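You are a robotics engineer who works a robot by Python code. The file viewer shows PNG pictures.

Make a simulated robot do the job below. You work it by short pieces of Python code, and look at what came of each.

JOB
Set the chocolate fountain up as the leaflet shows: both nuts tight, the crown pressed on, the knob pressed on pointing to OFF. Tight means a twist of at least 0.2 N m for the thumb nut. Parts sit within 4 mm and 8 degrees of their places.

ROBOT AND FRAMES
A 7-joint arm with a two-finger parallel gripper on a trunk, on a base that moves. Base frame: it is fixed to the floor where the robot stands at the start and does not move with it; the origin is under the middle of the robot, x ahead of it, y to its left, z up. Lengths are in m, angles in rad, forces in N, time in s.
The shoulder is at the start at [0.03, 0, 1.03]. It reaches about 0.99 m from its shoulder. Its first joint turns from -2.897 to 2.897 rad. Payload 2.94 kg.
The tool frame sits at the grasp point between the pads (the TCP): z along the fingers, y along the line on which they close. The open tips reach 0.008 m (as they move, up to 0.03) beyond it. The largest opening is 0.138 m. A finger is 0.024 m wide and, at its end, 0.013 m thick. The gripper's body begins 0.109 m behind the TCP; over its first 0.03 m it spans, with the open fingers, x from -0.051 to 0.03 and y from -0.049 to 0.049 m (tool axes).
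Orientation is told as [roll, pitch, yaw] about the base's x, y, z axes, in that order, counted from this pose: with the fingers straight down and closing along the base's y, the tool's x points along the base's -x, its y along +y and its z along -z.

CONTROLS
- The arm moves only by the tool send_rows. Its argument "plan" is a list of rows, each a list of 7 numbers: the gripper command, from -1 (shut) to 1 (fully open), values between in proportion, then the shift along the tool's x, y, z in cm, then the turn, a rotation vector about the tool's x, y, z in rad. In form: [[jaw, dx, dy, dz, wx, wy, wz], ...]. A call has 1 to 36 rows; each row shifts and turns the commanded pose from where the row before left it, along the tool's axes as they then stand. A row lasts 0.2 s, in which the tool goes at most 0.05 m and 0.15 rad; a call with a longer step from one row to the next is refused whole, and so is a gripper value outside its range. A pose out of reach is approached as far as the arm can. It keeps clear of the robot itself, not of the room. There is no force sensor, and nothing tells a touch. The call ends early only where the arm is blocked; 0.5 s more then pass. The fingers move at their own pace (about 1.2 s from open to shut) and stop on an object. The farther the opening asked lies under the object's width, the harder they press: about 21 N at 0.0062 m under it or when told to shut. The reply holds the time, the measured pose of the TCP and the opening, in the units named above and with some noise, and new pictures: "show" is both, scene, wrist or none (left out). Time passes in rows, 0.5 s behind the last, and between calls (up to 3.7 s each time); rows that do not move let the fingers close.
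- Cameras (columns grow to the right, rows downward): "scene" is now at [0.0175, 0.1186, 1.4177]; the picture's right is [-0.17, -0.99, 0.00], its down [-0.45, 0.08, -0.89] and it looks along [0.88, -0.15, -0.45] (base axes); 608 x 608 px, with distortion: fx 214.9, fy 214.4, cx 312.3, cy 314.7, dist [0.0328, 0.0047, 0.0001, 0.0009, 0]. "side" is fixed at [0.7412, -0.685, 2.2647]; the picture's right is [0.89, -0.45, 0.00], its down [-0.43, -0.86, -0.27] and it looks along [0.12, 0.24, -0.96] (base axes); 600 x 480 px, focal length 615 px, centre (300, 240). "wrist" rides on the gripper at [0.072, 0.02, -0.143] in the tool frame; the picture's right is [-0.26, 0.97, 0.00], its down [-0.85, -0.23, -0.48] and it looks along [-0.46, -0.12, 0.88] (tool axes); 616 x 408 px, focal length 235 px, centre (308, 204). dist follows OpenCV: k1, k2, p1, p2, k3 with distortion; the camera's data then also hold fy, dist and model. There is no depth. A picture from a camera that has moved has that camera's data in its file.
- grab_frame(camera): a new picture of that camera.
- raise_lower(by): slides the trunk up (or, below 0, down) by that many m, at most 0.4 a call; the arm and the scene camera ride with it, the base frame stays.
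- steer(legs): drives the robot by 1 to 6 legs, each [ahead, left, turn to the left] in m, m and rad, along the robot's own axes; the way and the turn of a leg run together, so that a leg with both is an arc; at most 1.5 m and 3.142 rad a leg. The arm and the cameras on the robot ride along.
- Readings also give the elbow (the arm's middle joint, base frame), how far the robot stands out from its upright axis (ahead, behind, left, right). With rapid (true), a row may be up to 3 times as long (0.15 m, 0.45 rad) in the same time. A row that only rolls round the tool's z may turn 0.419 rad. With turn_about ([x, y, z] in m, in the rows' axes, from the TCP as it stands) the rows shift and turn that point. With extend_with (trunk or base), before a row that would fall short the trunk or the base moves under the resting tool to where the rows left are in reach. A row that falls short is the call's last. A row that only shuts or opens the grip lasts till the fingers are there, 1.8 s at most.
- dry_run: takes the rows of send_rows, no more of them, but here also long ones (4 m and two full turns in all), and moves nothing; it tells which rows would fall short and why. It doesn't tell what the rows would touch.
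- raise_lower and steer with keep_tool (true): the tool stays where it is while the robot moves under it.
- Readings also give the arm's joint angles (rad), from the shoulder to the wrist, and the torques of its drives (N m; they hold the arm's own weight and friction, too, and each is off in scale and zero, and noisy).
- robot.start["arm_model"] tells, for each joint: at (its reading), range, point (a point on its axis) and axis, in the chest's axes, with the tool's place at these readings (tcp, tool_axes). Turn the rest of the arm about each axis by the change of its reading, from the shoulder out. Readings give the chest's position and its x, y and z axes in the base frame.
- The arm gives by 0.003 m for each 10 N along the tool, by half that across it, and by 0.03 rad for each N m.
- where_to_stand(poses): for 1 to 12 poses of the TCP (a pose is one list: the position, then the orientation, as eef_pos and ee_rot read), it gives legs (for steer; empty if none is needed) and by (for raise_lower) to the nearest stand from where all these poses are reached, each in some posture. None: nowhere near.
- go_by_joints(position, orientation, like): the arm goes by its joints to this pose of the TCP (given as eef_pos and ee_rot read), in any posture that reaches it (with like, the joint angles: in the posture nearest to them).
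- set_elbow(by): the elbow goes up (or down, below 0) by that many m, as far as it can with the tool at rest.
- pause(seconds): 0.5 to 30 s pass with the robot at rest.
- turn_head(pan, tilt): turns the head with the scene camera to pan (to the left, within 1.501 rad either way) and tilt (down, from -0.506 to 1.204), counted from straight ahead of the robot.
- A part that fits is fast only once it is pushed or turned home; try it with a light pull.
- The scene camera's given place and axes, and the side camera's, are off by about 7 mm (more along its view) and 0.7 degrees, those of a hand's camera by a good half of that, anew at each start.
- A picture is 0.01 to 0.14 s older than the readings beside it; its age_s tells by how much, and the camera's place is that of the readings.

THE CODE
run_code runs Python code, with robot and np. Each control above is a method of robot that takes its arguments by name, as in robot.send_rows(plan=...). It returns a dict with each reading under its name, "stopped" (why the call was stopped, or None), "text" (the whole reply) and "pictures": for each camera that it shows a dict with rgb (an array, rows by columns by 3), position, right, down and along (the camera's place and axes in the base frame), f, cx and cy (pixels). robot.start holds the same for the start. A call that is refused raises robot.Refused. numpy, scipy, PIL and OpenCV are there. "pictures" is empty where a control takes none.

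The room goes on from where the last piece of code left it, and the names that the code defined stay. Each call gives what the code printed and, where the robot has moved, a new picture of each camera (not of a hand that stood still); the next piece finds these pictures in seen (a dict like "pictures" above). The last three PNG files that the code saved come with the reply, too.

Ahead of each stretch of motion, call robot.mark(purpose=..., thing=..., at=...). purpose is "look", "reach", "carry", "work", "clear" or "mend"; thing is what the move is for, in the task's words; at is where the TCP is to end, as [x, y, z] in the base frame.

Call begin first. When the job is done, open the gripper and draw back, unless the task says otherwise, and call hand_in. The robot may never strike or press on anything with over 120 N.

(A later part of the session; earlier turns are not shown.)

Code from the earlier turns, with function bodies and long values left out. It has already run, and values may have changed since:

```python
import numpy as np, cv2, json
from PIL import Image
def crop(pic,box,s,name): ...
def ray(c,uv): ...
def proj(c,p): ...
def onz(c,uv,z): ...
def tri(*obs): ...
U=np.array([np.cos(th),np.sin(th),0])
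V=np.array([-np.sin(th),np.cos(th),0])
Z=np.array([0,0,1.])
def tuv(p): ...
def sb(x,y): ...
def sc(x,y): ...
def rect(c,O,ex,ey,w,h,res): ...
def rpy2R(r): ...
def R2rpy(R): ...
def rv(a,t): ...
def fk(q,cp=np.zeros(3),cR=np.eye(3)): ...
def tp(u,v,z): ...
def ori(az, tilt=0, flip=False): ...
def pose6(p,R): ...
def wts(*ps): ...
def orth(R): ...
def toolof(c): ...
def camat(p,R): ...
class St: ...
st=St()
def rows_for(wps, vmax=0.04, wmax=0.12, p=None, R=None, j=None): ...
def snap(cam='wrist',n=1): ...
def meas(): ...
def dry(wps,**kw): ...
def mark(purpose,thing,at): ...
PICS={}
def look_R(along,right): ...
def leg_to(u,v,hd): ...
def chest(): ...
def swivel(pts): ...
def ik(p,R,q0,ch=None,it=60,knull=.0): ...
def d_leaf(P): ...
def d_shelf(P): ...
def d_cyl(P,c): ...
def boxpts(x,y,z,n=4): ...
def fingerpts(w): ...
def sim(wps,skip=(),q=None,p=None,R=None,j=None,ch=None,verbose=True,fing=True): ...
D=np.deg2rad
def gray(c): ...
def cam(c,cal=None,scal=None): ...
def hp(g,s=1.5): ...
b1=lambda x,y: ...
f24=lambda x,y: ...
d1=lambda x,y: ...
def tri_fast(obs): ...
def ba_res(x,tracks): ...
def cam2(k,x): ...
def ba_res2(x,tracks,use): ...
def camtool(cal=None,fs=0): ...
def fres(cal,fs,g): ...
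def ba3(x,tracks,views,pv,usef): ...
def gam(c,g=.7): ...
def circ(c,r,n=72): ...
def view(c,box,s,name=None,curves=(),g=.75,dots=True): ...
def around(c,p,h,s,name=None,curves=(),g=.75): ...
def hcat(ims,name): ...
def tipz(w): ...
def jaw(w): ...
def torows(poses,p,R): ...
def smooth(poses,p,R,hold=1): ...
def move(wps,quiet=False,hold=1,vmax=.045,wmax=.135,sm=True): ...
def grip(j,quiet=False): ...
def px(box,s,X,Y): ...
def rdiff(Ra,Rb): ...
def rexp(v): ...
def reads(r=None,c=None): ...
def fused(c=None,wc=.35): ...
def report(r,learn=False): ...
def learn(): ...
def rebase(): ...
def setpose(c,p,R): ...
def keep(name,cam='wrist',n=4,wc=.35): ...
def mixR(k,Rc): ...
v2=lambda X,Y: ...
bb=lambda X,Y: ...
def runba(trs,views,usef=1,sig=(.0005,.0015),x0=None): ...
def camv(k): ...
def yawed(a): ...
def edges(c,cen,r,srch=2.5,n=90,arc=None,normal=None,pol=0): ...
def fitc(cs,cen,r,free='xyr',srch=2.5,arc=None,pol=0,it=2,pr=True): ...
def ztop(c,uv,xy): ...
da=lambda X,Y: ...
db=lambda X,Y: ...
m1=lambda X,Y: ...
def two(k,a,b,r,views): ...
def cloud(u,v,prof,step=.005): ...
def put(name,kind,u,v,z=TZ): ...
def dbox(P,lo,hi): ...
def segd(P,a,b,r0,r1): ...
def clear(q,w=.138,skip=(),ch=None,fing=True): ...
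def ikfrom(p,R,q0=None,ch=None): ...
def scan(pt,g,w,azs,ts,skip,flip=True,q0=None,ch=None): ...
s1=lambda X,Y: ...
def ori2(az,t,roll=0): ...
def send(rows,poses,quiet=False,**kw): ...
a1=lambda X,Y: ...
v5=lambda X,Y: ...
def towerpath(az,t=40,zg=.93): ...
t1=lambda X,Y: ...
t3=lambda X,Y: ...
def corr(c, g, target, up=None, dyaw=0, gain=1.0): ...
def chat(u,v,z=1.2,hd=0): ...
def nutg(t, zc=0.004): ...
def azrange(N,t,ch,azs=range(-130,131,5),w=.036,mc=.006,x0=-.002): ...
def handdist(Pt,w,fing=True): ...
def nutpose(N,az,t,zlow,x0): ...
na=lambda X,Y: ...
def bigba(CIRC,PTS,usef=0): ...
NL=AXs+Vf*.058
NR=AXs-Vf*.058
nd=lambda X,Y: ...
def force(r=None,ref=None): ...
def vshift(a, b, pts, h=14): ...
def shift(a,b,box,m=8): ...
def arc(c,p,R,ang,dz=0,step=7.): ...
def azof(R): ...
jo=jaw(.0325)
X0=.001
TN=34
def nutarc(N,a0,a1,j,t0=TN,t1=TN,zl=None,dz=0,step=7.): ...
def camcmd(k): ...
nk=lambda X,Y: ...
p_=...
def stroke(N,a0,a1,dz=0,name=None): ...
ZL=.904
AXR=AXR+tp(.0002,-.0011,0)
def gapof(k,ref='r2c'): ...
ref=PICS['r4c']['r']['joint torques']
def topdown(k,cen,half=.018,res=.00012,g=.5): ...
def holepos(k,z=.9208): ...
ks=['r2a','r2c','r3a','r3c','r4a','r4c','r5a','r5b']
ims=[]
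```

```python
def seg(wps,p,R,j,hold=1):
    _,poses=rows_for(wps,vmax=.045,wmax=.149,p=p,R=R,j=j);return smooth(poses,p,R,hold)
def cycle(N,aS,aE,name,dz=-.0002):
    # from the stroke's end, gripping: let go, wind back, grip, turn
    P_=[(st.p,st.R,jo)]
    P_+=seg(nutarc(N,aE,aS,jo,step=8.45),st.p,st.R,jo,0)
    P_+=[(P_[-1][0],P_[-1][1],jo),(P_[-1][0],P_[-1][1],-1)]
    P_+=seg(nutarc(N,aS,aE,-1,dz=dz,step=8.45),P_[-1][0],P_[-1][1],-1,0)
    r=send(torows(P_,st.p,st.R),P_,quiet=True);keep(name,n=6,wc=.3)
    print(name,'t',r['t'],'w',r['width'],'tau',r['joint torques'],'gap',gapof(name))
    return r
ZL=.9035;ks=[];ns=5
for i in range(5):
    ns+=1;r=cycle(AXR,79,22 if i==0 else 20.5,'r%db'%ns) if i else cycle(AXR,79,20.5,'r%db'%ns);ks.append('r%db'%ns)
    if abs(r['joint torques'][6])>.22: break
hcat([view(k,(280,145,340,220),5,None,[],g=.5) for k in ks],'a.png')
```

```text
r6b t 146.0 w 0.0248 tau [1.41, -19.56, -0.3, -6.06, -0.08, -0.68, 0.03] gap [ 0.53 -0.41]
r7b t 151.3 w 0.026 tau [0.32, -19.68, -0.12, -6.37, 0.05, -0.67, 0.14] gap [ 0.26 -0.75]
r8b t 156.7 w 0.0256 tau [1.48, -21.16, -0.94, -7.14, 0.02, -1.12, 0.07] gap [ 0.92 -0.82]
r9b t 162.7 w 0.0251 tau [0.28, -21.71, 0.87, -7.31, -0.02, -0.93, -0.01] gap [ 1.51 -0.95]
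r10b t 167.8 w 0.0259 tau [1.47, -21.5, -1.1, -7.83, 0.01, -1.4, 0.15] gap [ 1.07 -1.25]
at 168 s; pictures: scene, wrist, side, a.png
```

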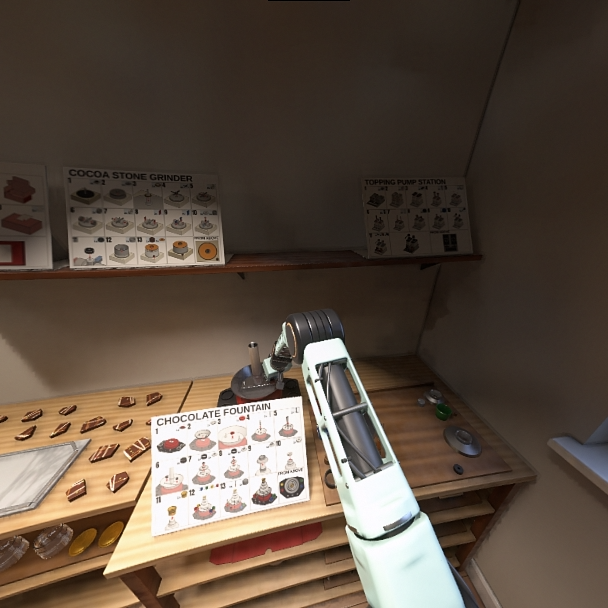

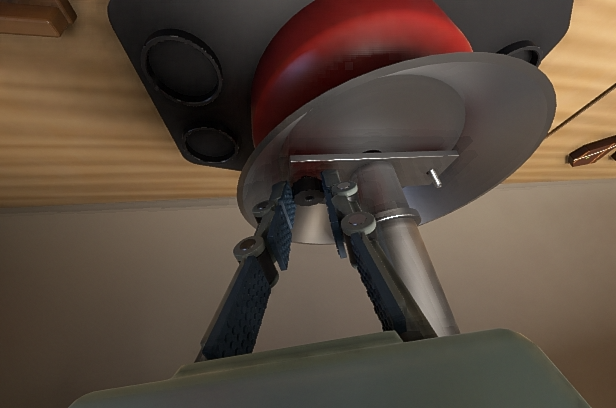

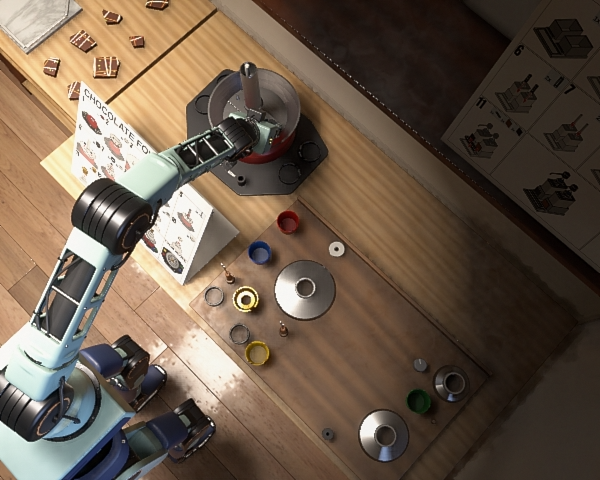

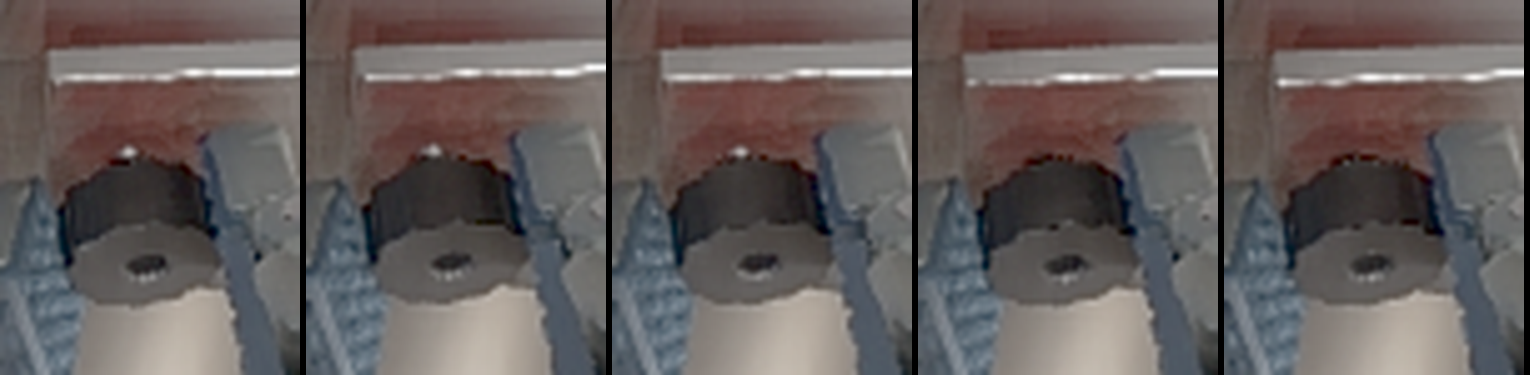

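```python
ks=[]
for i in range(8):
    ns+=1;r=cycle(AXR,79,20.5,'r%db'%ns,dz=-.0005);ks.append('r%db'%ns)
    if abs(r['joint torques'][6])>.22: break
hcat([view(k,(280,145,340,220),3.2,None,[],g=.5) for k in ks],'a.png')
```

```text
r11b t 173.2 w 0.025 tau [0.69, -19.3, -0.83, -7.13, -0.22, -0.96, 0.07] gap [ 0.8  -1.51]
r12b t 178.7 w 0.0261 tau [0.38, -17.79, 0.69, -5.45, -0.11, -0.24, -0.08] gap [ 1.62 -1.79]
r13b t 184.5 w 0.0261 tau [0.81, -18.59, -0.58, -5.78, -0.11, -0.55, 0.05] gap [nan nan]
r14b t 189.8 w 0.0246 tau [1.68, -19.42, -0.78, -7.1, -0.14, -1.03, 0.01] gap [ 0.7  -2.03]
r15b t 195.0 w 0.026 tau [1.73, -17.89, -0.02, -5.97, -0.1, -0.31, 0.1] gap [ 0.34 -2.04]
r16b t 200.3 w 0.0252 tau [0.32, -18.3, -0.22, -5.57, -0.1, -0.42, 0.07] gap [ 0.69 -2.19]
r17b t 205.4 w 0.0258 tau [1.45, -18.14, -0.59, -5.85, -0.11, -0.44, 0.11] gap [-0.08 -2.31]
r18b t 210.5 w 0.026 tau [1.25, -19.22, -0.05, -5.97, -0.16, -0.56, 0.03] gap [ 0.68 -2.55]
at 210 s; pictures: scene, wrist, side, a.png
```

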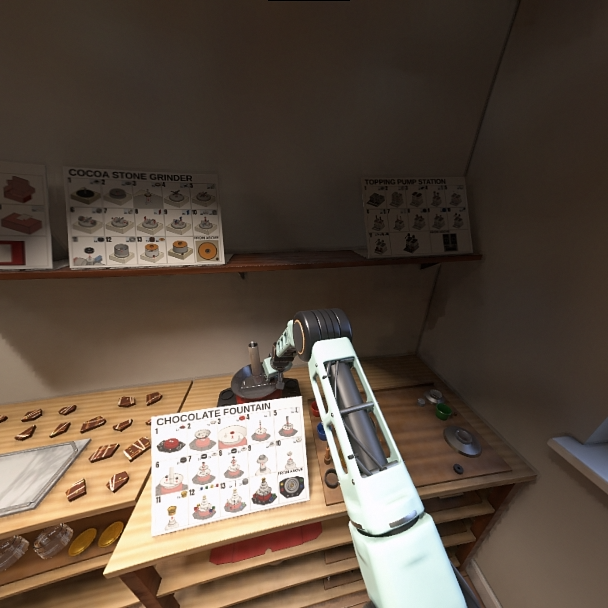

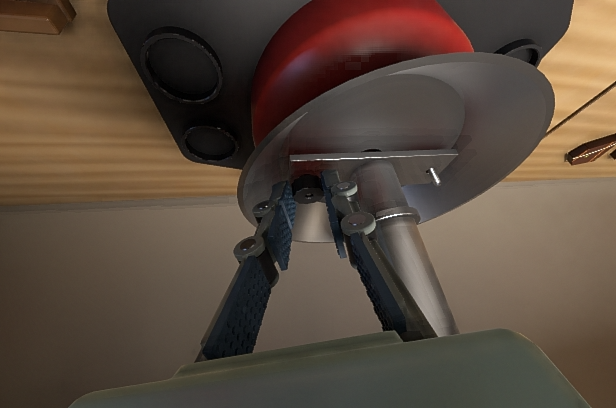

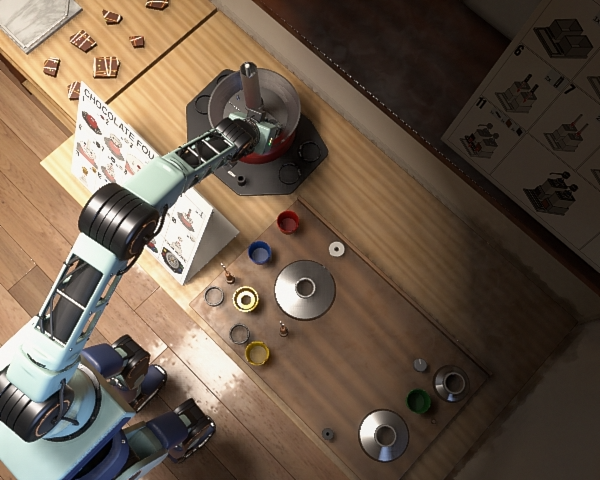

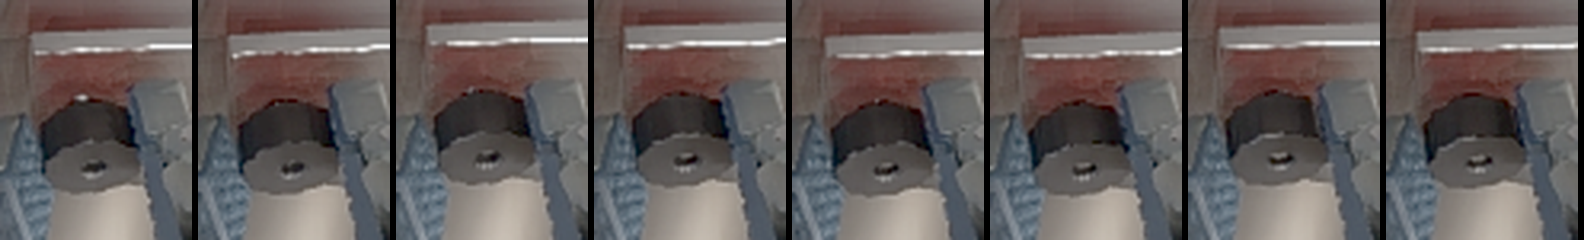

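```python
for i in range(6,19):
    r=PICS['r%db'%i]['r'];print(i,r['joint angles'],r['chest position'][2],tuv(np.array(r['eef_pos'])),tuv(PICS['r%db'%i]['cmd'][0]))
sim(nutarc(AXR,20.5,79,jo)+nutarc(AXR,79,20.5,jo),skip=('studR','flange'))
```

```text
6 [-0.208, 0.949, -0.016, 1.4, 0.431, 0.223, -0.543] 1.1998 [ 0.8929 -0.3754  0.9338] [ 0.8912 -0.3751  0.9349]
7 [-0.199, 0.946, -0.003, 1.407, 0.421, 0.213, -0.541] 1.1993 [ 0.8925 -0.3751  0.9336] [ 0.8912 -0.3751  0.9342]
8 [-0.201, 0.949, -0.007, 1.4, 0.408, 0.223, -0.525] 1.2 [ 0.8928 -0.3752  0.9335] [ 0.8912 -0.3751  0.9356]
9 [-0.188, 0.951, 0.012, 1.4, 0.356, 0.215, -0.487] 1.2 [ 0.8937 -0.3763  0.9336] [ 0.8912 -0.3751  0.9349]
10 [-0.183, 0.948, 0.016, 1.405, 0.37, 0.22, -0.503] 1.1998 [ 0.8933 -0.3759  0.9339] [ 0.8912 -0.3751  0.9349]
11 [-0.175, 0.944, 0.033, 1.408, 0.318, 0.211, -0.461] 1.1998 [ 0.8927 -0.3766  0.9345] [ 0.8912 -0.3751  0.9346]
12 [-0.176, 0.944, 0.031, 1.408, 0.33, 0.209, -0.468] 1.1975 [ 0.893  -0.3765  0.934 ] [ 0.8912 -0.3751  0.9321]
13 [-0.162, 0.939, 0.051, 1.414, 0.278, 0.206, -0.428] 1.1975 [ 0.8904 -0.3758  0.937 ] [ 0.8912 -0.3751  0.9346]
14 [-0.171, 0.946, 0.04, 1.405, 0.278, 0.211, -0.426] 1.2005 [ 0.8927 -0.3761  0.936 ] [ 0.8912 -0.3751  0.9376]
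15 [-0.161, 0.949, 0.058, 1.408, 0.232, 0.199, -0.387] 1.2005 [ 0.8918 -0.376   0.9329] [ 0.8912 -0.3751  0.9346]
16 [-0.161, 0.948, 0.054, 1.407, 0.237, 0.208, -0.387] 1.1975 [ 0.8915 -0.3761  0.9332] [ 0.8912 -0.3751  0.9316]
17 [-0.157, 0.942, 0.065, 1.41, 0.19, 0.202, -0.346] 1.1975 [ 0.8924 -0.376   0.9356] [ 0.8912 -0.3751  0.9346]
18 [-0.131, 0.944, 0.096, 1.41, 0.147, 0.201, -0.328] 1.1975 [ 0.8914 -0.3765  0.9348] [ 0.8912 -0.3751  0.9346]
n 36 ikerr 0.0000 q [-0.14  0.94  0.09  1.41  0.12  0.21 -0.29] limit margin 0.56 clear [((0.006, 0), 'bowl'), ((0.007, 35), 'tower'), ((0.036, 0), 'motor')]
at 210 s; pictures: none, as the robot has not moved
```

```python
def send(rows,poses,quiet=False,**kw):
    for i in range(0,len(rows),36):
        r=robot.send_rows(plan=rows[i:i+36],**kw);st.last=r
        st.p,st.R,st.j=poses[min(i+35,len(rows)-1)]
        if r['stopped']:
            print('STOPPED',r['text']);report(r);raise RuntimeError('stopped')
    if not quiet: report(r)
    return r
st.p=st.p+Z*.0015
def gapof(k,ref='r2c'):
    a=shift(PICS[ref],PICS[k],(298,192,316,205),7);b=shift(PICS[ref],PICS[k],(283,151,330,167),7);return np.round(a-b,2)
ks=[]
for i in range(6):
    ns+=1;r=cycle(AXR,79,20.5,'r%db'%ns,dz=-.0004);ks.append('r%db'%ns);print('   z',r['eef_pos'][2],r['chest position'][2])
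    if abs(r['joint torques'][6])>.22: break
hcat([view(k,(280,145,340,220),4.2,None,[],g=.5) for k in ks],'a.png')
```

```text
r19b t 216.3 w 0.025 tau [1.32, -21.47, 0.48, -8.76, -0.21, -1.48, -0.04] gap [ 1.32 -2.52]
   z 0.9329 1.1985
r20b t 221.5 w 0.0262 tau [2.11, -17.86, -0.04, -5.63, -0.1, -0.31, 0.07] gap [ 0.22 -2.6 ]
   z 0.9344 1.1998
r21b t 226.9 w 0.0248 tau [2.67, -19.21, -1.39, -6.56, -0.15, -0.68, 0.12] gap [nan nan]
   z 0.9339 1.1998
r22b t 232.2 w 0.0257 tau [2.85, -18.9, -1.09, -6.84, -0.24, -0.82, 0.1] gap [nan nan]
   z 0.9345 1.1998
r23b t 237.3 w 0.0262 tau [3.49, -18.72, -1.38, -5.8, -0.4, -0.58, 0.08] gap [nan nan]
   z 0.9346 1.1998
r24b t 242.6 w 0.0249 tau [3.86, -19.09, -1.38, -6.27, -0.32, -0.26, -0.02] gap [nan nan]
   z 0.9345 1.1998
at 243 s; pictures: scene, wrist, side, a.png
```

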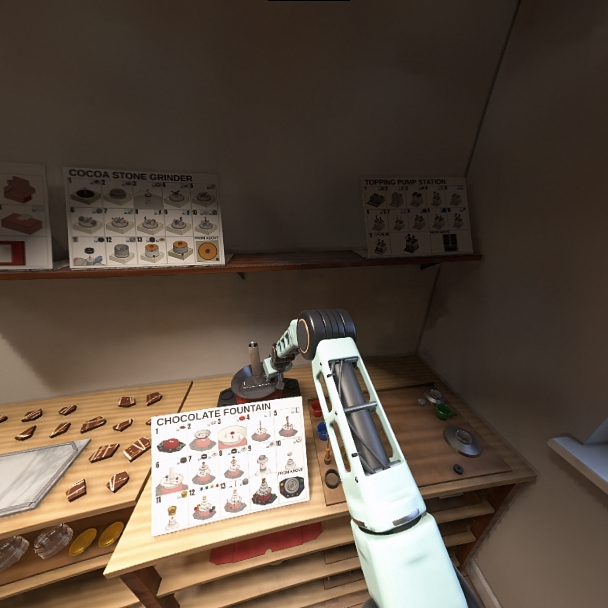

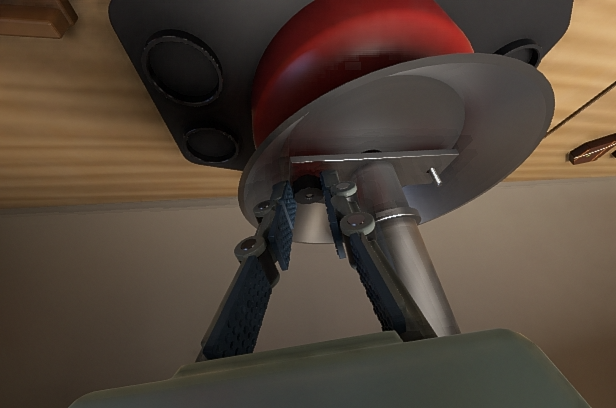

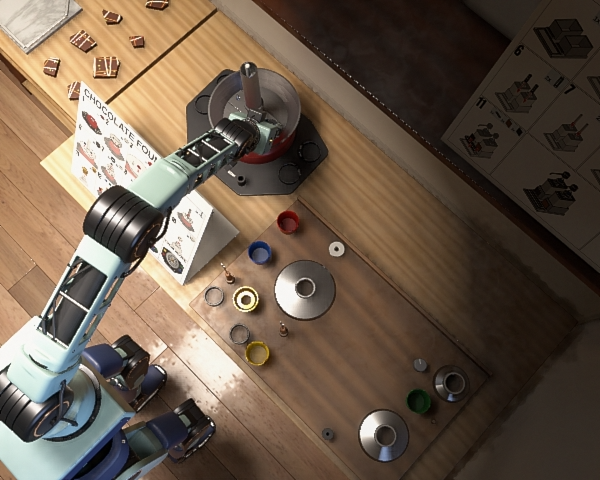

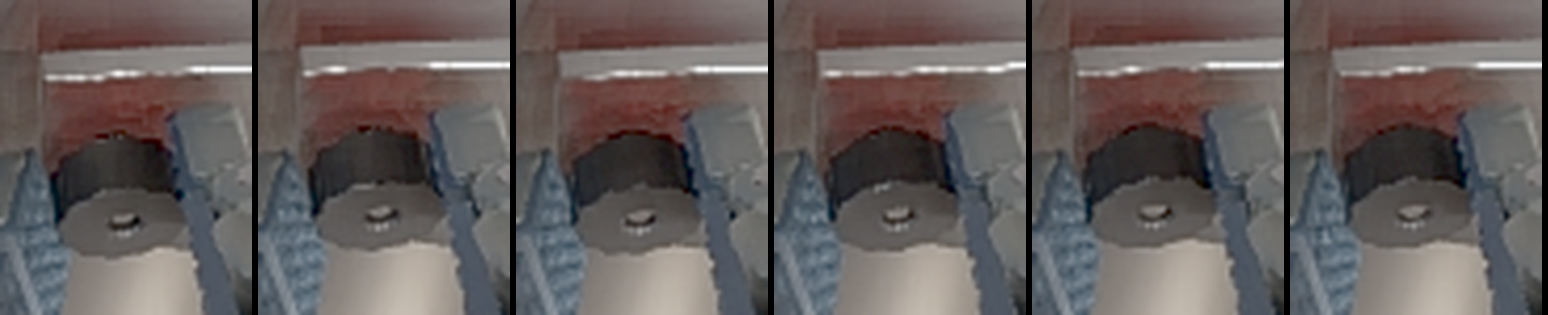

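```python
import inspect
ks=[k for k in PICS if k.startswith('r') and k[1:-1].isdigit()]
for k in ks[-14:]:
    r=PICS[k]['r']; print(k,r['t'],r['width'],r['joint torques'], np.round(tuv(np.array(r['eef_pos'])-PICS[k]['cmd'][0])*1e3,1))
print(tuv(AXR),tuv(NR),tuv(NL))
from PIL import Image
c=keep('now0',n=6,wc=.3)
Image.fromarray(c['rgb'].astype(np.uint8)).resize((1232,816),Image.LANCZOS).save('w.png')
s=snap('scene',4)
Image.fromarray(s['rgb'].astype(np.uint8)).resize((1216,1216),Image.LANCZOS).save('s.png')
```

```text
r11b 173.2 0.025 [0.69, -19.3, -0.83, -7.13, -0.22, -0.96, 0.07] [ 1.5 -1.5 -0.1]
r12b 178.7 0.0261 [0.38, -17.79, 0.69, -5.45, -0.11, -0.24, -0.08] [ 1.8 -1.4  1.9]
r13b 184.5 0.0261 [0.81, -18.59, -0.58, -5.78, -0.11, -0.55, 0.05] [-0.8 -0.7  2.4]
r14b 189.8 0.0246 [1.68, -19.42, -0.78, -7.1, -0.14, -1.03, 0.01] [ 1.5 -1.  -1.6]
r15b 195.0 0.026 [1.73, -17.89, -0.02, -5.97, -0.1, -0.31, 0.1] [ 0.6 -0.9 -1.7]
r16b 200.3 0.0252 [0.32, -18.3, -0.22, -5.57, -0.1, -0.42, 0.07] [ 0.3 -1.   1.6]
r17b 205.4 0.0258 [1.45, -18.14, -0.59, -5.85, -0.11, -0.44, 0.11] [ 1.2 -0.9  1. ]
r18b 210.5 0.026 [1.25, -19.22, -0.05, -5.97, -0.16, -0.56, 0.03] [ 0.2 -1.4  0.2]
r19b 216.3 0.025 [1.32, -21.47, 0.48, -8.76, -0.21, -1.48, -0.04] [ 0.9 -2.  -1.8]
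r20b 221.5 0.0262 [2.11, -17.86, -0.04, -5.63, -0.1, -0.31, 0.07] [ 0.1 -1.1 -0.3]
r21b 226.9 0.0248 [2.67, -19.21, -1.39, -6.56, -0.15, -0.68, 0.12] [-0.1 -1.6 -0.8]
r22b 232.2 0.0257 [2.85, -18.9, -1.09, -6.84, -0.24, -0.82, 0.1] [-0.7 -2.1 -0.2]
r23b 237.3 0.0262 [3.49, -18.72, -1.38, -5.8, -0.4, -0.58, 0.08] [-0.2 -2.1 -0.1]
r24b 242.6 0.0249 [3.86, -19.09, -1.38, -6.27, -0.32, -0.26, -0.02] [-0.5 -2.1 -0.2]
[ 0.9062 -0.3695  0.    ] [ 0.9072 -0.3691  0.    ] [ 0.9014 -0.2533  0.    ]
at 243 s; pictures: w.png, s.png
```

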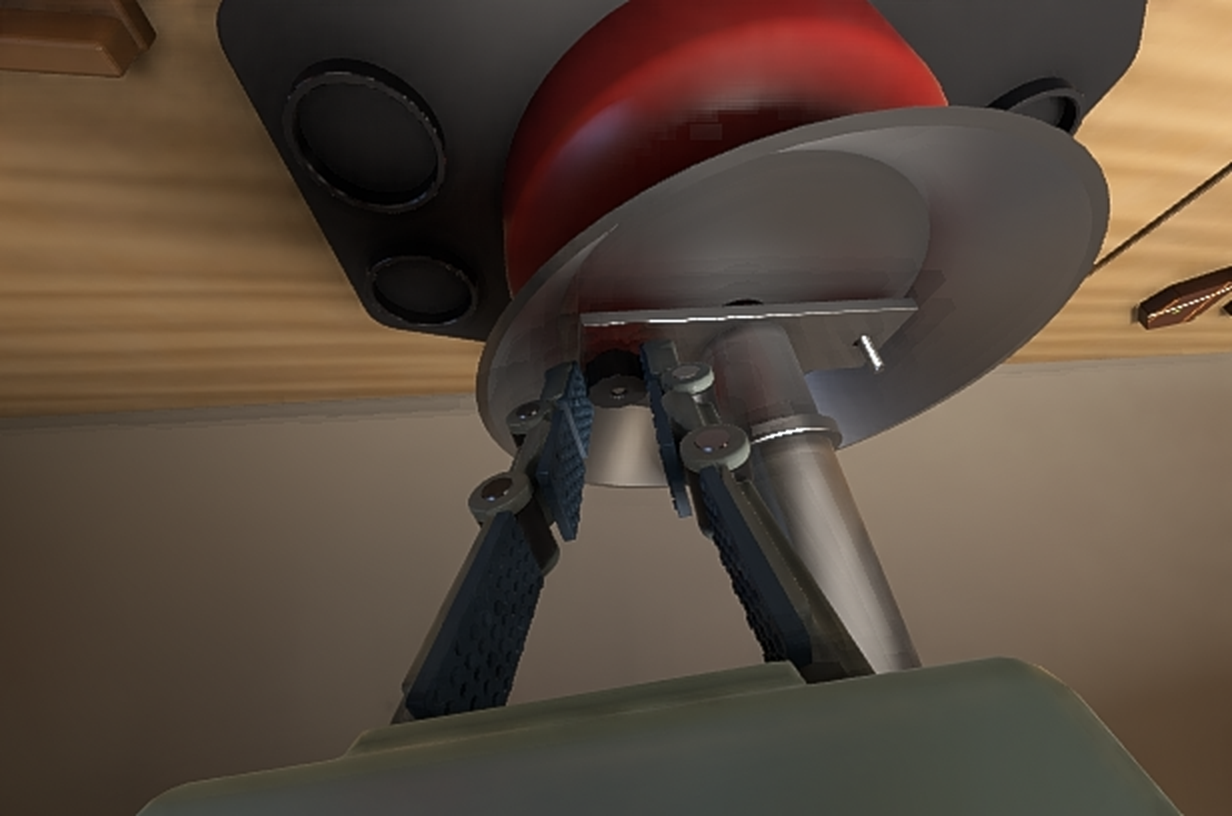

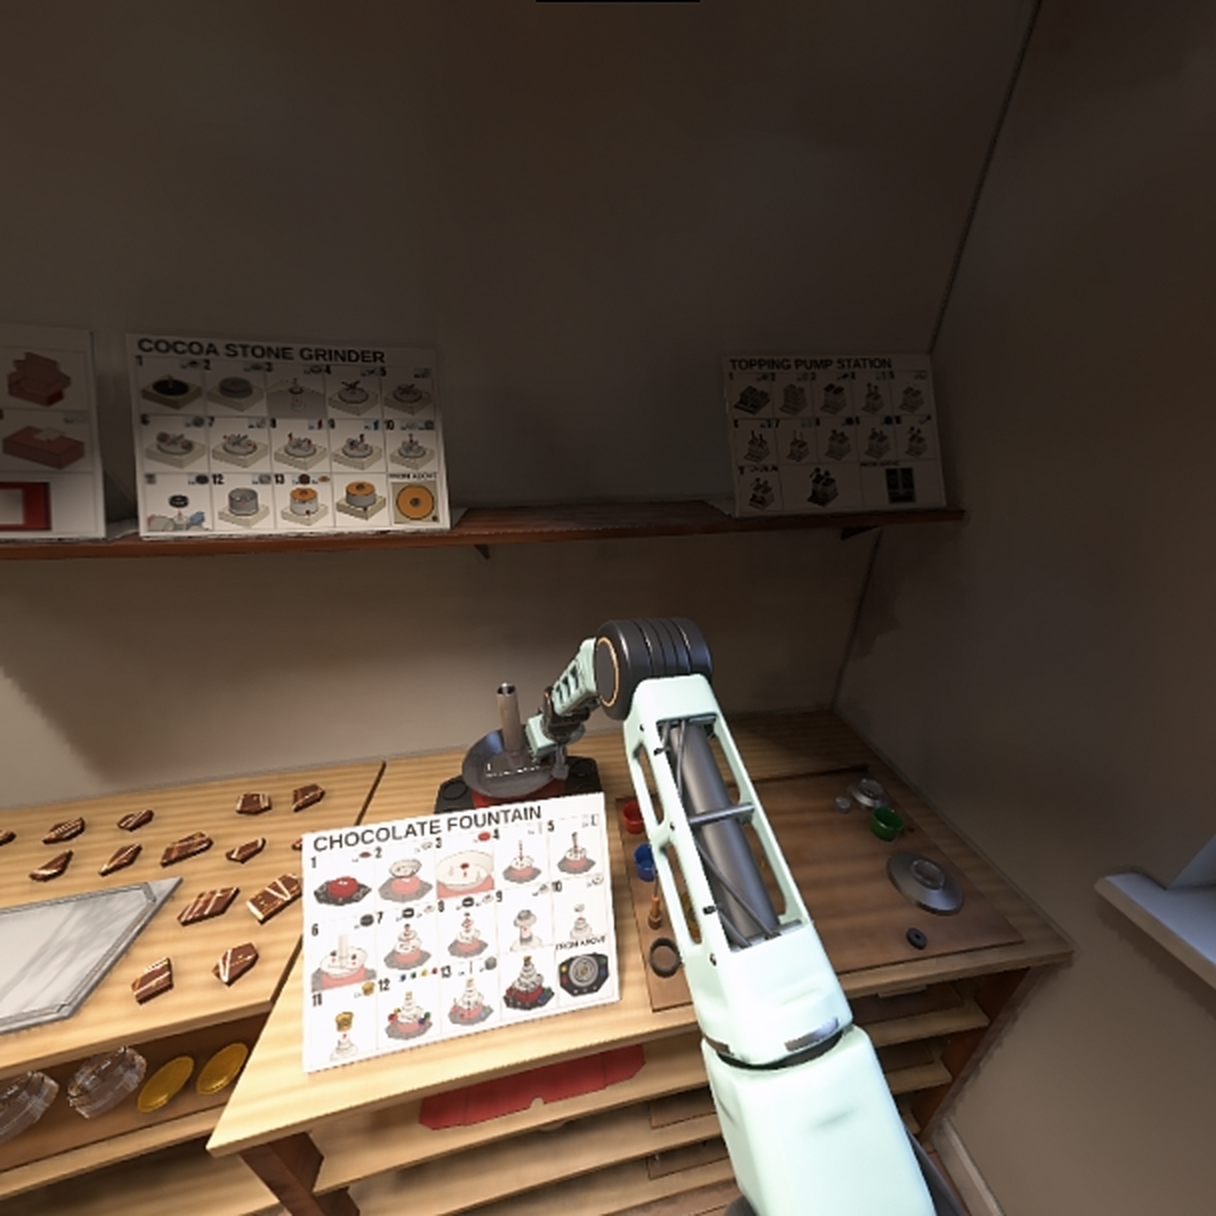

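```python
print(robot.start['arm_model'])
ref=np.mean([PICS['r%db'%k]['r']['joint torques'] for k in (12,13,15,16,17,18)],0)
for k in range(11,25): 
    c=PICS['r%db'%k]
    print(k,force(c['r'],ref), np.round(tuv(c['tool'][0]-c['cmd'][0])*1e3,1), np.round(tuv(c['given'][0]-c['cmd'][0])*1e3,1), c['r']['joint angles'], c['r']['chest position'])
ims=[view(PICS['r%db'%k],(250,140,440,250),4,g=.6) for k in (12,16,20,22,23,24)]
Image.fromarray(np.vstack([np.hstack(ims[i:i+2]) for i in (0,2,4)])).save('w.png')
```

```text
{'at': [0.18692, -0.04608, -0.06789, 1.85459, -0.00332, 1.33291, -0.25395], 'range': [[-2.86234, 2.86234], [-1.46608, 2.05949], [-2.56563, 2.56563], [0.03491, 2.56563], [-2.86234, 2.86234], [-2.00713, 2.00713], [-3.00197, 3.00197]], 'point': [[0.03, 0.0, -0.14], [0.03, 0.0, 0.0], [0.0251, 0.0009, 0.1079], [0.0468, -0.0055, 0.3612], [0.1599, -0.035, 0.368], [0.3838, -0.0931, 0.3119], [0.3838, -0.0931, 0.2419]], 'axis': [[0.0, 0.0, -1.0], [0.1858, 0.9826, 0.0], [-0.0452, 0.0086, 0.9989], [0.252, 0.9677, 0.0031], [0.9407, -0.2442, -0.2357], [0.2512, 0.9679, -0.0002], [0.0, -0.0002, -1.0]], 'slides': [False, False, False, False, False, False, False], 'tcp': [0.3838, -0.0932, 0.0399], 'tool_axes': [[-1.0, 0.0, 0.0], [0.0, 1.0, -0.0002], [0.0, -0.0002, -1.0]]}
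11 [ 2.32  0.63  0.75 -0.33  0.11 -0.18] [ 1.  -1.   0.2] [ 0.7 -0.1  1. ] [-0.175, 0.944, 0.033, 1.408, 0.318, 0.211, -0.461] [0.3188, -0.4697, 1.1998]
12 [-0.06  0.76 -0.84  0.12 -0.04  0.21] [ 1.1 -0.9  1.4] [ 0.1 -1.2  1.4] [-0.176, 0.944, 0.031, 1.408, 0.33, 0.209, -0.468] [0.3181, -0.469, 1.1975]
13 [-0.2  -0.01  0.21 -0.12 -0.11 -0.11] [-0.5 -0.6  1.5] [-0.1 -1.   1.3] [-0.162, 0.939, 0.051, 1.414, 0.278, 0.206, -0.428] [0.3181, -0.4688, 1.1975]
14 [ 2.38 -0.52  0.78  0.01  0.05  0.06] [ 0.9 -0.7 -1.1] [ 0.2 -0.2 -2.4] [-0.171, 0.946, 0.04, 1.405, 0.278, 0.211, -0.426] [0.318, -0.4691, 1.2005]
15 [ 1.01 -0.49 -0.41  0.16  0.25  0.1 ] [ 0.4 -0.5 -1. ] [ 0.5 -0.2 -1.3] [-0.161, 0.949, 0.058, 1.408, 0.232, 0.199, -0.387] [0.3176, -0.469, 1.2005]
16 [-0.47  0.63 -0.1  -0.16 -0.1  -0.15] [ 0.2 -0.8  1. ] [ 0.4 -0.   1.5] [-0.161, 0.948, 0.054, 1.407, 0.237, 0.208, -0.387] [0.3179, -0.4697, 1.1975]
17 [ 0.53 -0.46 -0.26 -0.02  0.07 -0.07] [ 0.7 -0.7  0.7] [ 0.2 -0.6  1.9] [-0.157, 0.942, 0.065, 1.41, 0.19, 0.202, -0.346] [0.3178, -0.4696, 1.1975]
18 [-0.77 -0.42  1.32  0.02 -0.11  0.01] [ 0.2 -1.1  0.2] [ 0.8 -0.5  0.4] [-0.131, 0.944, 0.096, 1.41, 0.147, 0.201, -0.328] [0.3179, -0.4695, 1.1975]
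19 [3.47 0.5  3.43 0.05 0.18 0.19] [ 0.7 -1.4 -1.3] [ 0.2 -0.9 -2.1] [-0.141, 0.953, 0.082, 1.398, 0.162, 0.211, -0.332] [0.318, -0.4694, 1.1985]
20 [ 0.27 -1.08 -0.43  0.25  0.1   0.15] [ 0.1 -0.8 -0.2] [ 0.5 -0.7 -0.7] [-0.134, 0.949, 0.094, 1.407, 0.126, 0.204, -0.304] [0.3174, -0.4676, 1.1998]
21 [ 0.88 -2.02  1.21  0.03  0.1  -0.04] [ 0.2 -1.1 -0.3] [ 1.6 -1.3  0.2] [-0.12, 0.949, 0.112, 1.405, 0.091, 0.206, -0.278] [0.3177, -0.4674, 1.1998]
22 [ 2.26 -1.74  0.39  0.05  0.14  0.01] [-0.4 -1.3 -0.1] [ 0.9 -0.6  0.1] [-0.122, 0.949, 0.113, 1.407, 0.058, 0.208, -0.244] [0.3176, -0.4678, 1.1998]
23 [-0.19 -2.99  0.52  0.04 -0.16 -0.02] [-0.1 -1.3 -0.1] [-0.2 -1.2 -0.7] [-0.108, 0.949, 0.133, 1.414, 0.024, 0.192, -0.222] [0.3174, -0.4675, 1.1998]
24 [-0.25 -3.77  1.96  0.21  0.27  0.28] [-0.2 -1.3 -0.1] [ 0.1 -0.9 -0.1] [-0.103, 0.949, 0.141, 1.41, -0.01, 0.201, -0.19] [0.3179, -0.4674, 1.1998]
at 243 s; pictures: w.png
```

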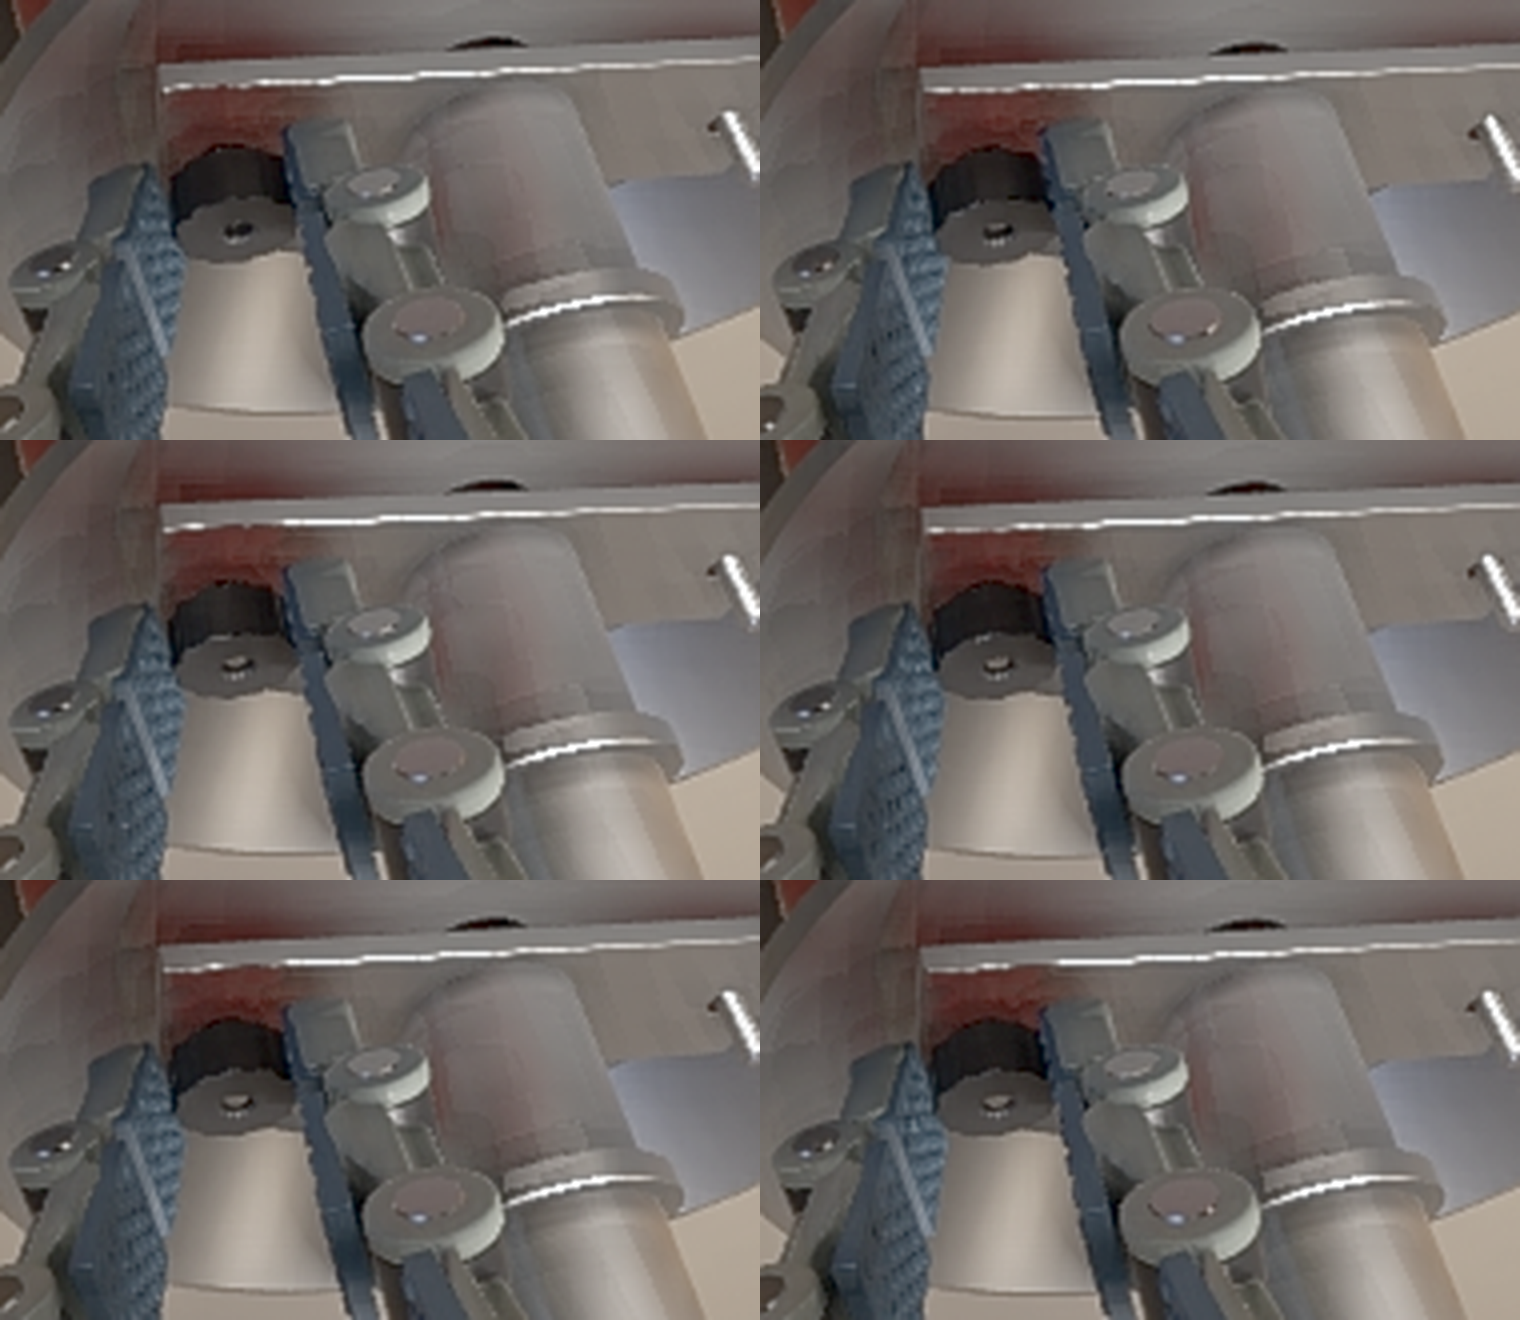

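```python
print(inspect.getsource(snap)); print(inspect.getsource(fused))
AXR=AXR+tp(0,.0007,0)-tp(0,0,0)
def tauavg(n=8):
    T=[robot.grab_frame(camera='side')['joint torques'] for _ in range(n)]
    return np.round(np.mean(T,0),2),np.round(np.std(T,0),2)
print(tauavg())
robot.mark(purpose='work',thing='right thumb nut',at=[float(x) for x in st.p])
for i in range(2):
    ns+=1; r=cycle(AXR,79,20.5,'r%db'%ns,dz=-.0004)
    m,s=tauavg(); print(m,s)
    if abs(m[6])>.2: break
```

```text
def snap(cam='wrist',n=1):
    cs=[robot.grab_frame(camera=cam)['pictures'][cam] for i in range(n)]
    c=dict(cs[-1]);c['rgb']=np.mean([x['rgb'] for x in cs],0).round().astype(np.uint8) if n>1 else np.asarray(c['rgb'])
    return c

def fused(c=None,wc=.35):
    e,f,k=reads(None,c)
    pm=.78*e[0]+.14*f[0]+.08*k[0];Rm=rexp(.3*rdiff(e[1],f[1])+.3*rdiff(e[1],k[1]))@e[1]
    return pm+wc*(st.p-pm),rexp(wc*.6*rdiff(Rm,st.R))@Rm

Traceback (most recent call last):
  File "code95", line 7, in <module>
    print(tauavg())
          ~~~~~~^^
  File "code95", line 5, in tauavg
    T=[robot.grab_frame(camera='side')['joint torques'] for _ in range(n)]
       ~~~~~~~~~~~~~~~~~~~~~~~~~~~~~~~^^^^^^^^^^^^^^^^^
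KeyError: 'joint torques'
at 243 s; pictures: none, as the robot has not moved
```

```python
print(tuv(AXR))
robot.mark(purpose='work',thing='right thumb nut',at=[float(x) for x in st.p])
for i in range(2):
    ns+=1; r=cycle(AXR,79,20.5,'r%db'%ns,dz=-.0004)
    print(force(r,ref))
    if abs(r['joint torques'][6])>.2: break
ims=[view(PICS['r%db'%k],(250,140,440,250),4,g=.6) for k in (ns-3,ns-2,ns-1,ns)]
Image.fromarray(np.vstack([np.hstack(ims[i:i+2]) for i in (0,2)])).save('w.png')
```

```text
[ 0.9062 -0.3688  0.    ]
r25b t 248.2 w 0.0261 tau [1.6, -19.82, -0.28, -6.85, -0.16, -0.95, 0.09] gap [nan nan]
[ 0.92 -0.42  1.6   0.01 -0.08 -0.05]
r26b t 253.4 w 0.0255 tau [2.85, -20.49, -1.45, -7.68, 0.01, -1.36, 0.31] gap [nan nan]
[ 2.48 -1.61  1.92  0.05 -0.09 -0.3 ]
at 253 s; pictures: scene, wrist, side, w.png
```

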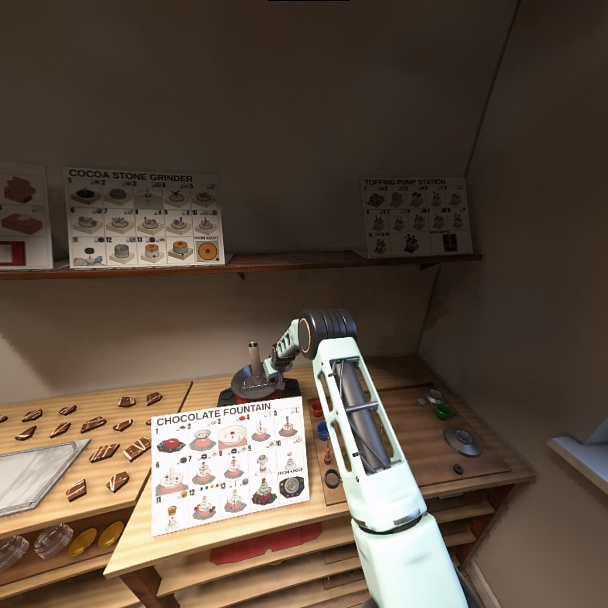

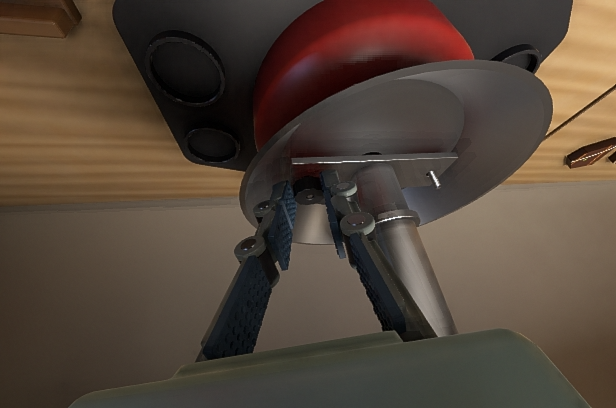

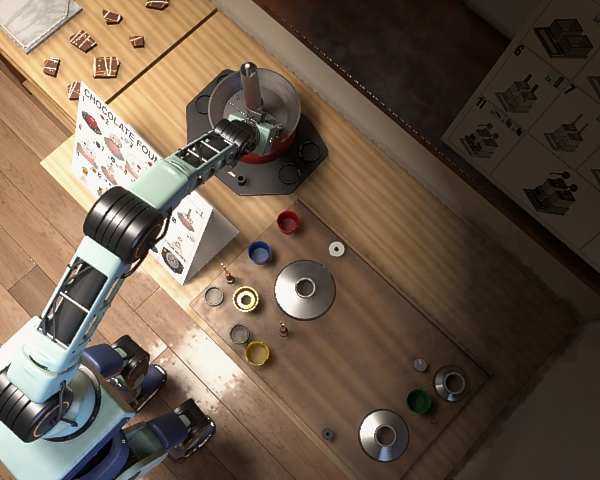

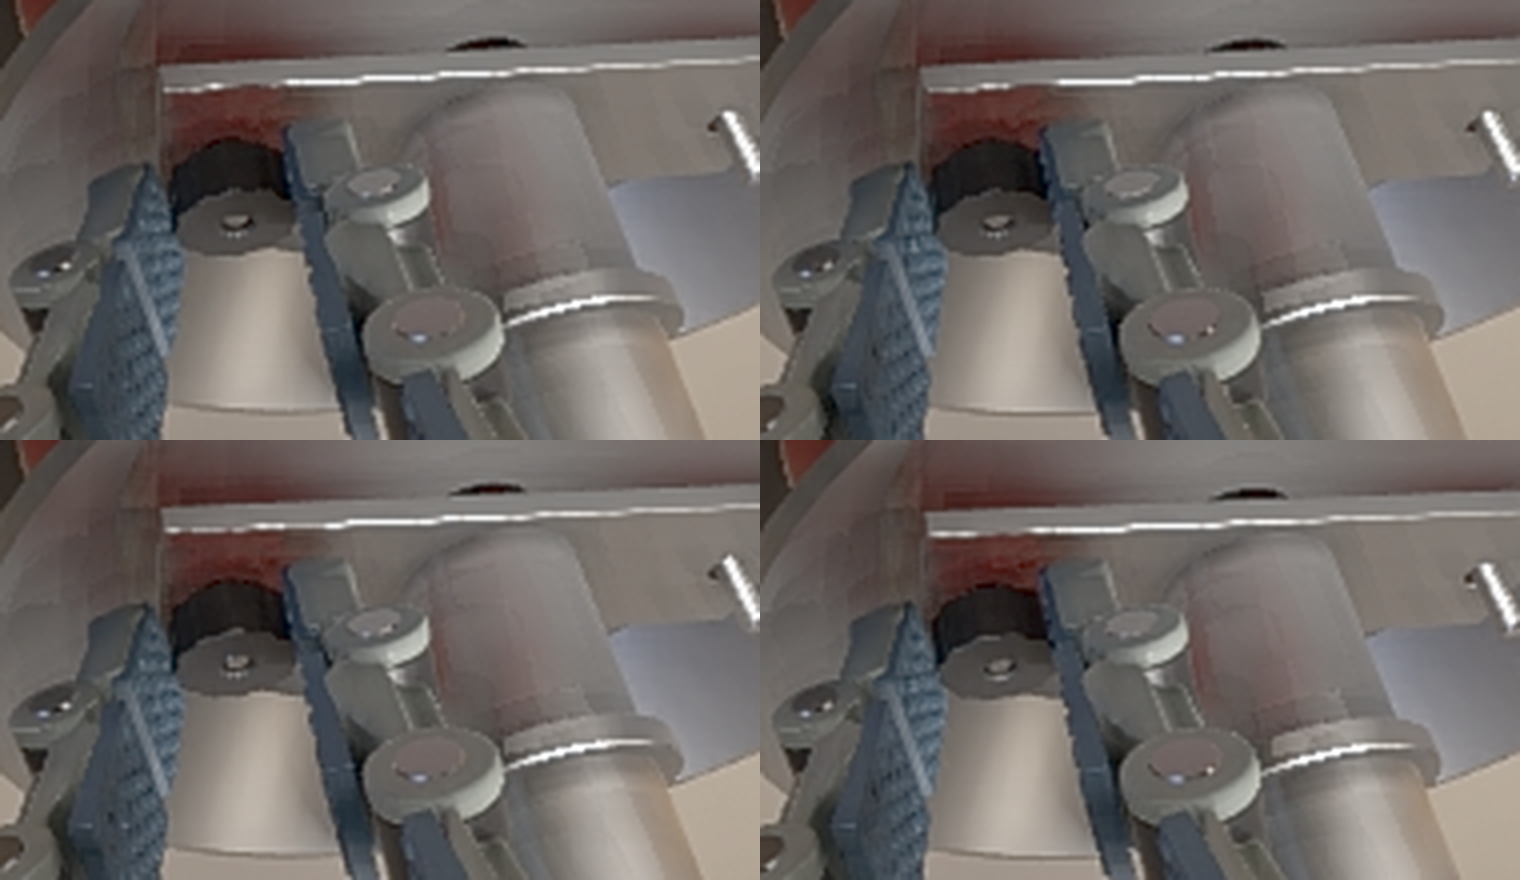

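```python
def tauavg(n=4):
    T=[]
    for _ in range(n):
        r=robot.pause(seconds=.5);T.append(r['joint torques']);st.last=r
    return np.round(np.mean(T,0),2),np.array(T)[:,6]
print(tauavg(4))
print('ref',np.round(ref,2), np.round(np.mean([PICS['r%db'%k]['r']['joint torques'][6] for k in range(11,26)]),3))
```

```text
(array([  2.86, -20.04,  -1.33,  -7.82,  -0.19,  -1.4 ,   0.18]), array([0.17, 0.27, 0.14, 0.12]))
ref [  0.99 -18.32  -0.13  -5.76  -0.12  -0.42   0.05] 0.051
at 255 s; pictures: scene, wrist, side
```

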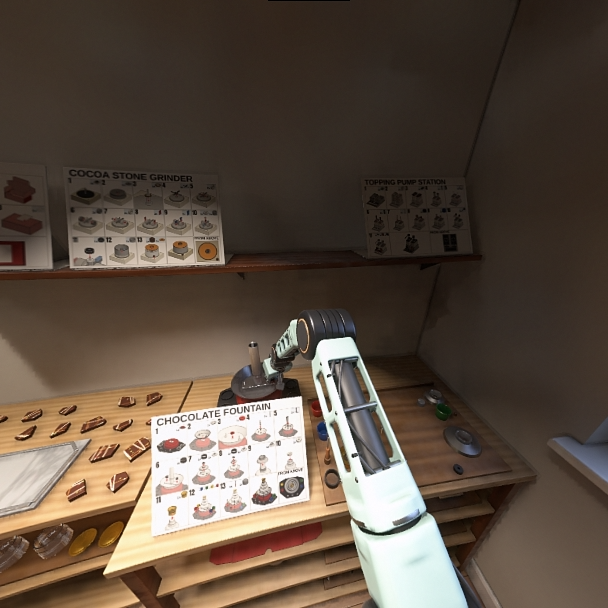

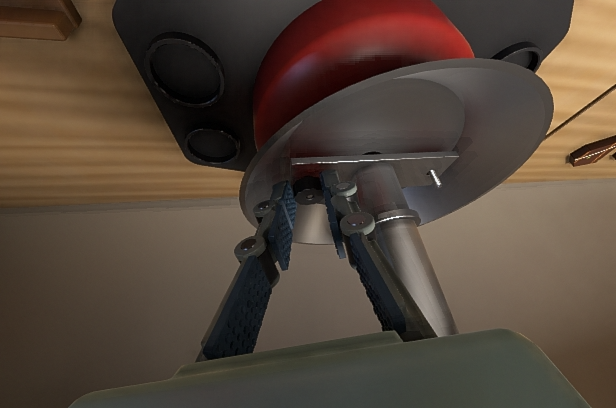

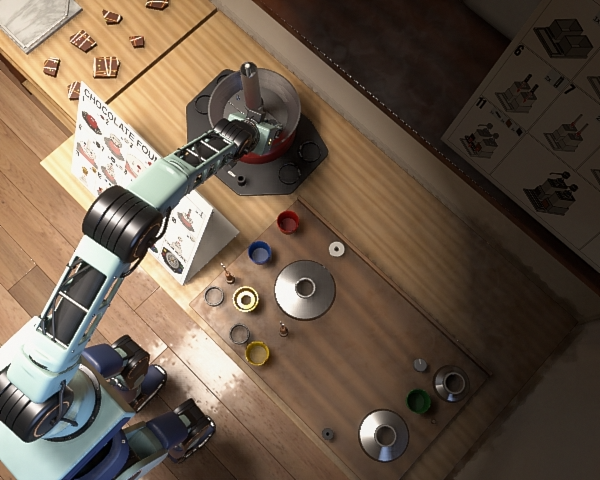

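```python
def regrip(N,aE,aS):
    P_=[(st.p,st.R,jo)]
    P_+=seg(nutarc(N,aE,aS,jo,step=8.45),st.p,st.R,jo,0)
    P_+=[(P_[-1][0],P_[-1][1],jo),(P_[-1][0],P_[-1][1],-1)]
    return P_
robot.mark(purpose='work',thing='right thumb nut',at=[float(x) for x in st.p])
P_=regrip(AXR,20.5,66)
P_+=seg(nutarc(AXR,66,46,-1,step=5),P_[-1][0],P_[-1][1],-1,0)
r=send(torows(P_,st.p,st.R),P_,quiet=True);keep('r27a',n=6,wc=.3)
print(r['width'],r['joint torques'],tauavg(2))
```

```text
0.0255 [0.85, -21.18, 5.5, -8.06, 0.33, -1.57, 0.29] (array([  0.8 , -21.18,   5.64,  -8.17,   0.27,  -1.6 ,   0.26]), array([0.26, 0.25]))
at 261 s; pictures: scene, wrist, side
```

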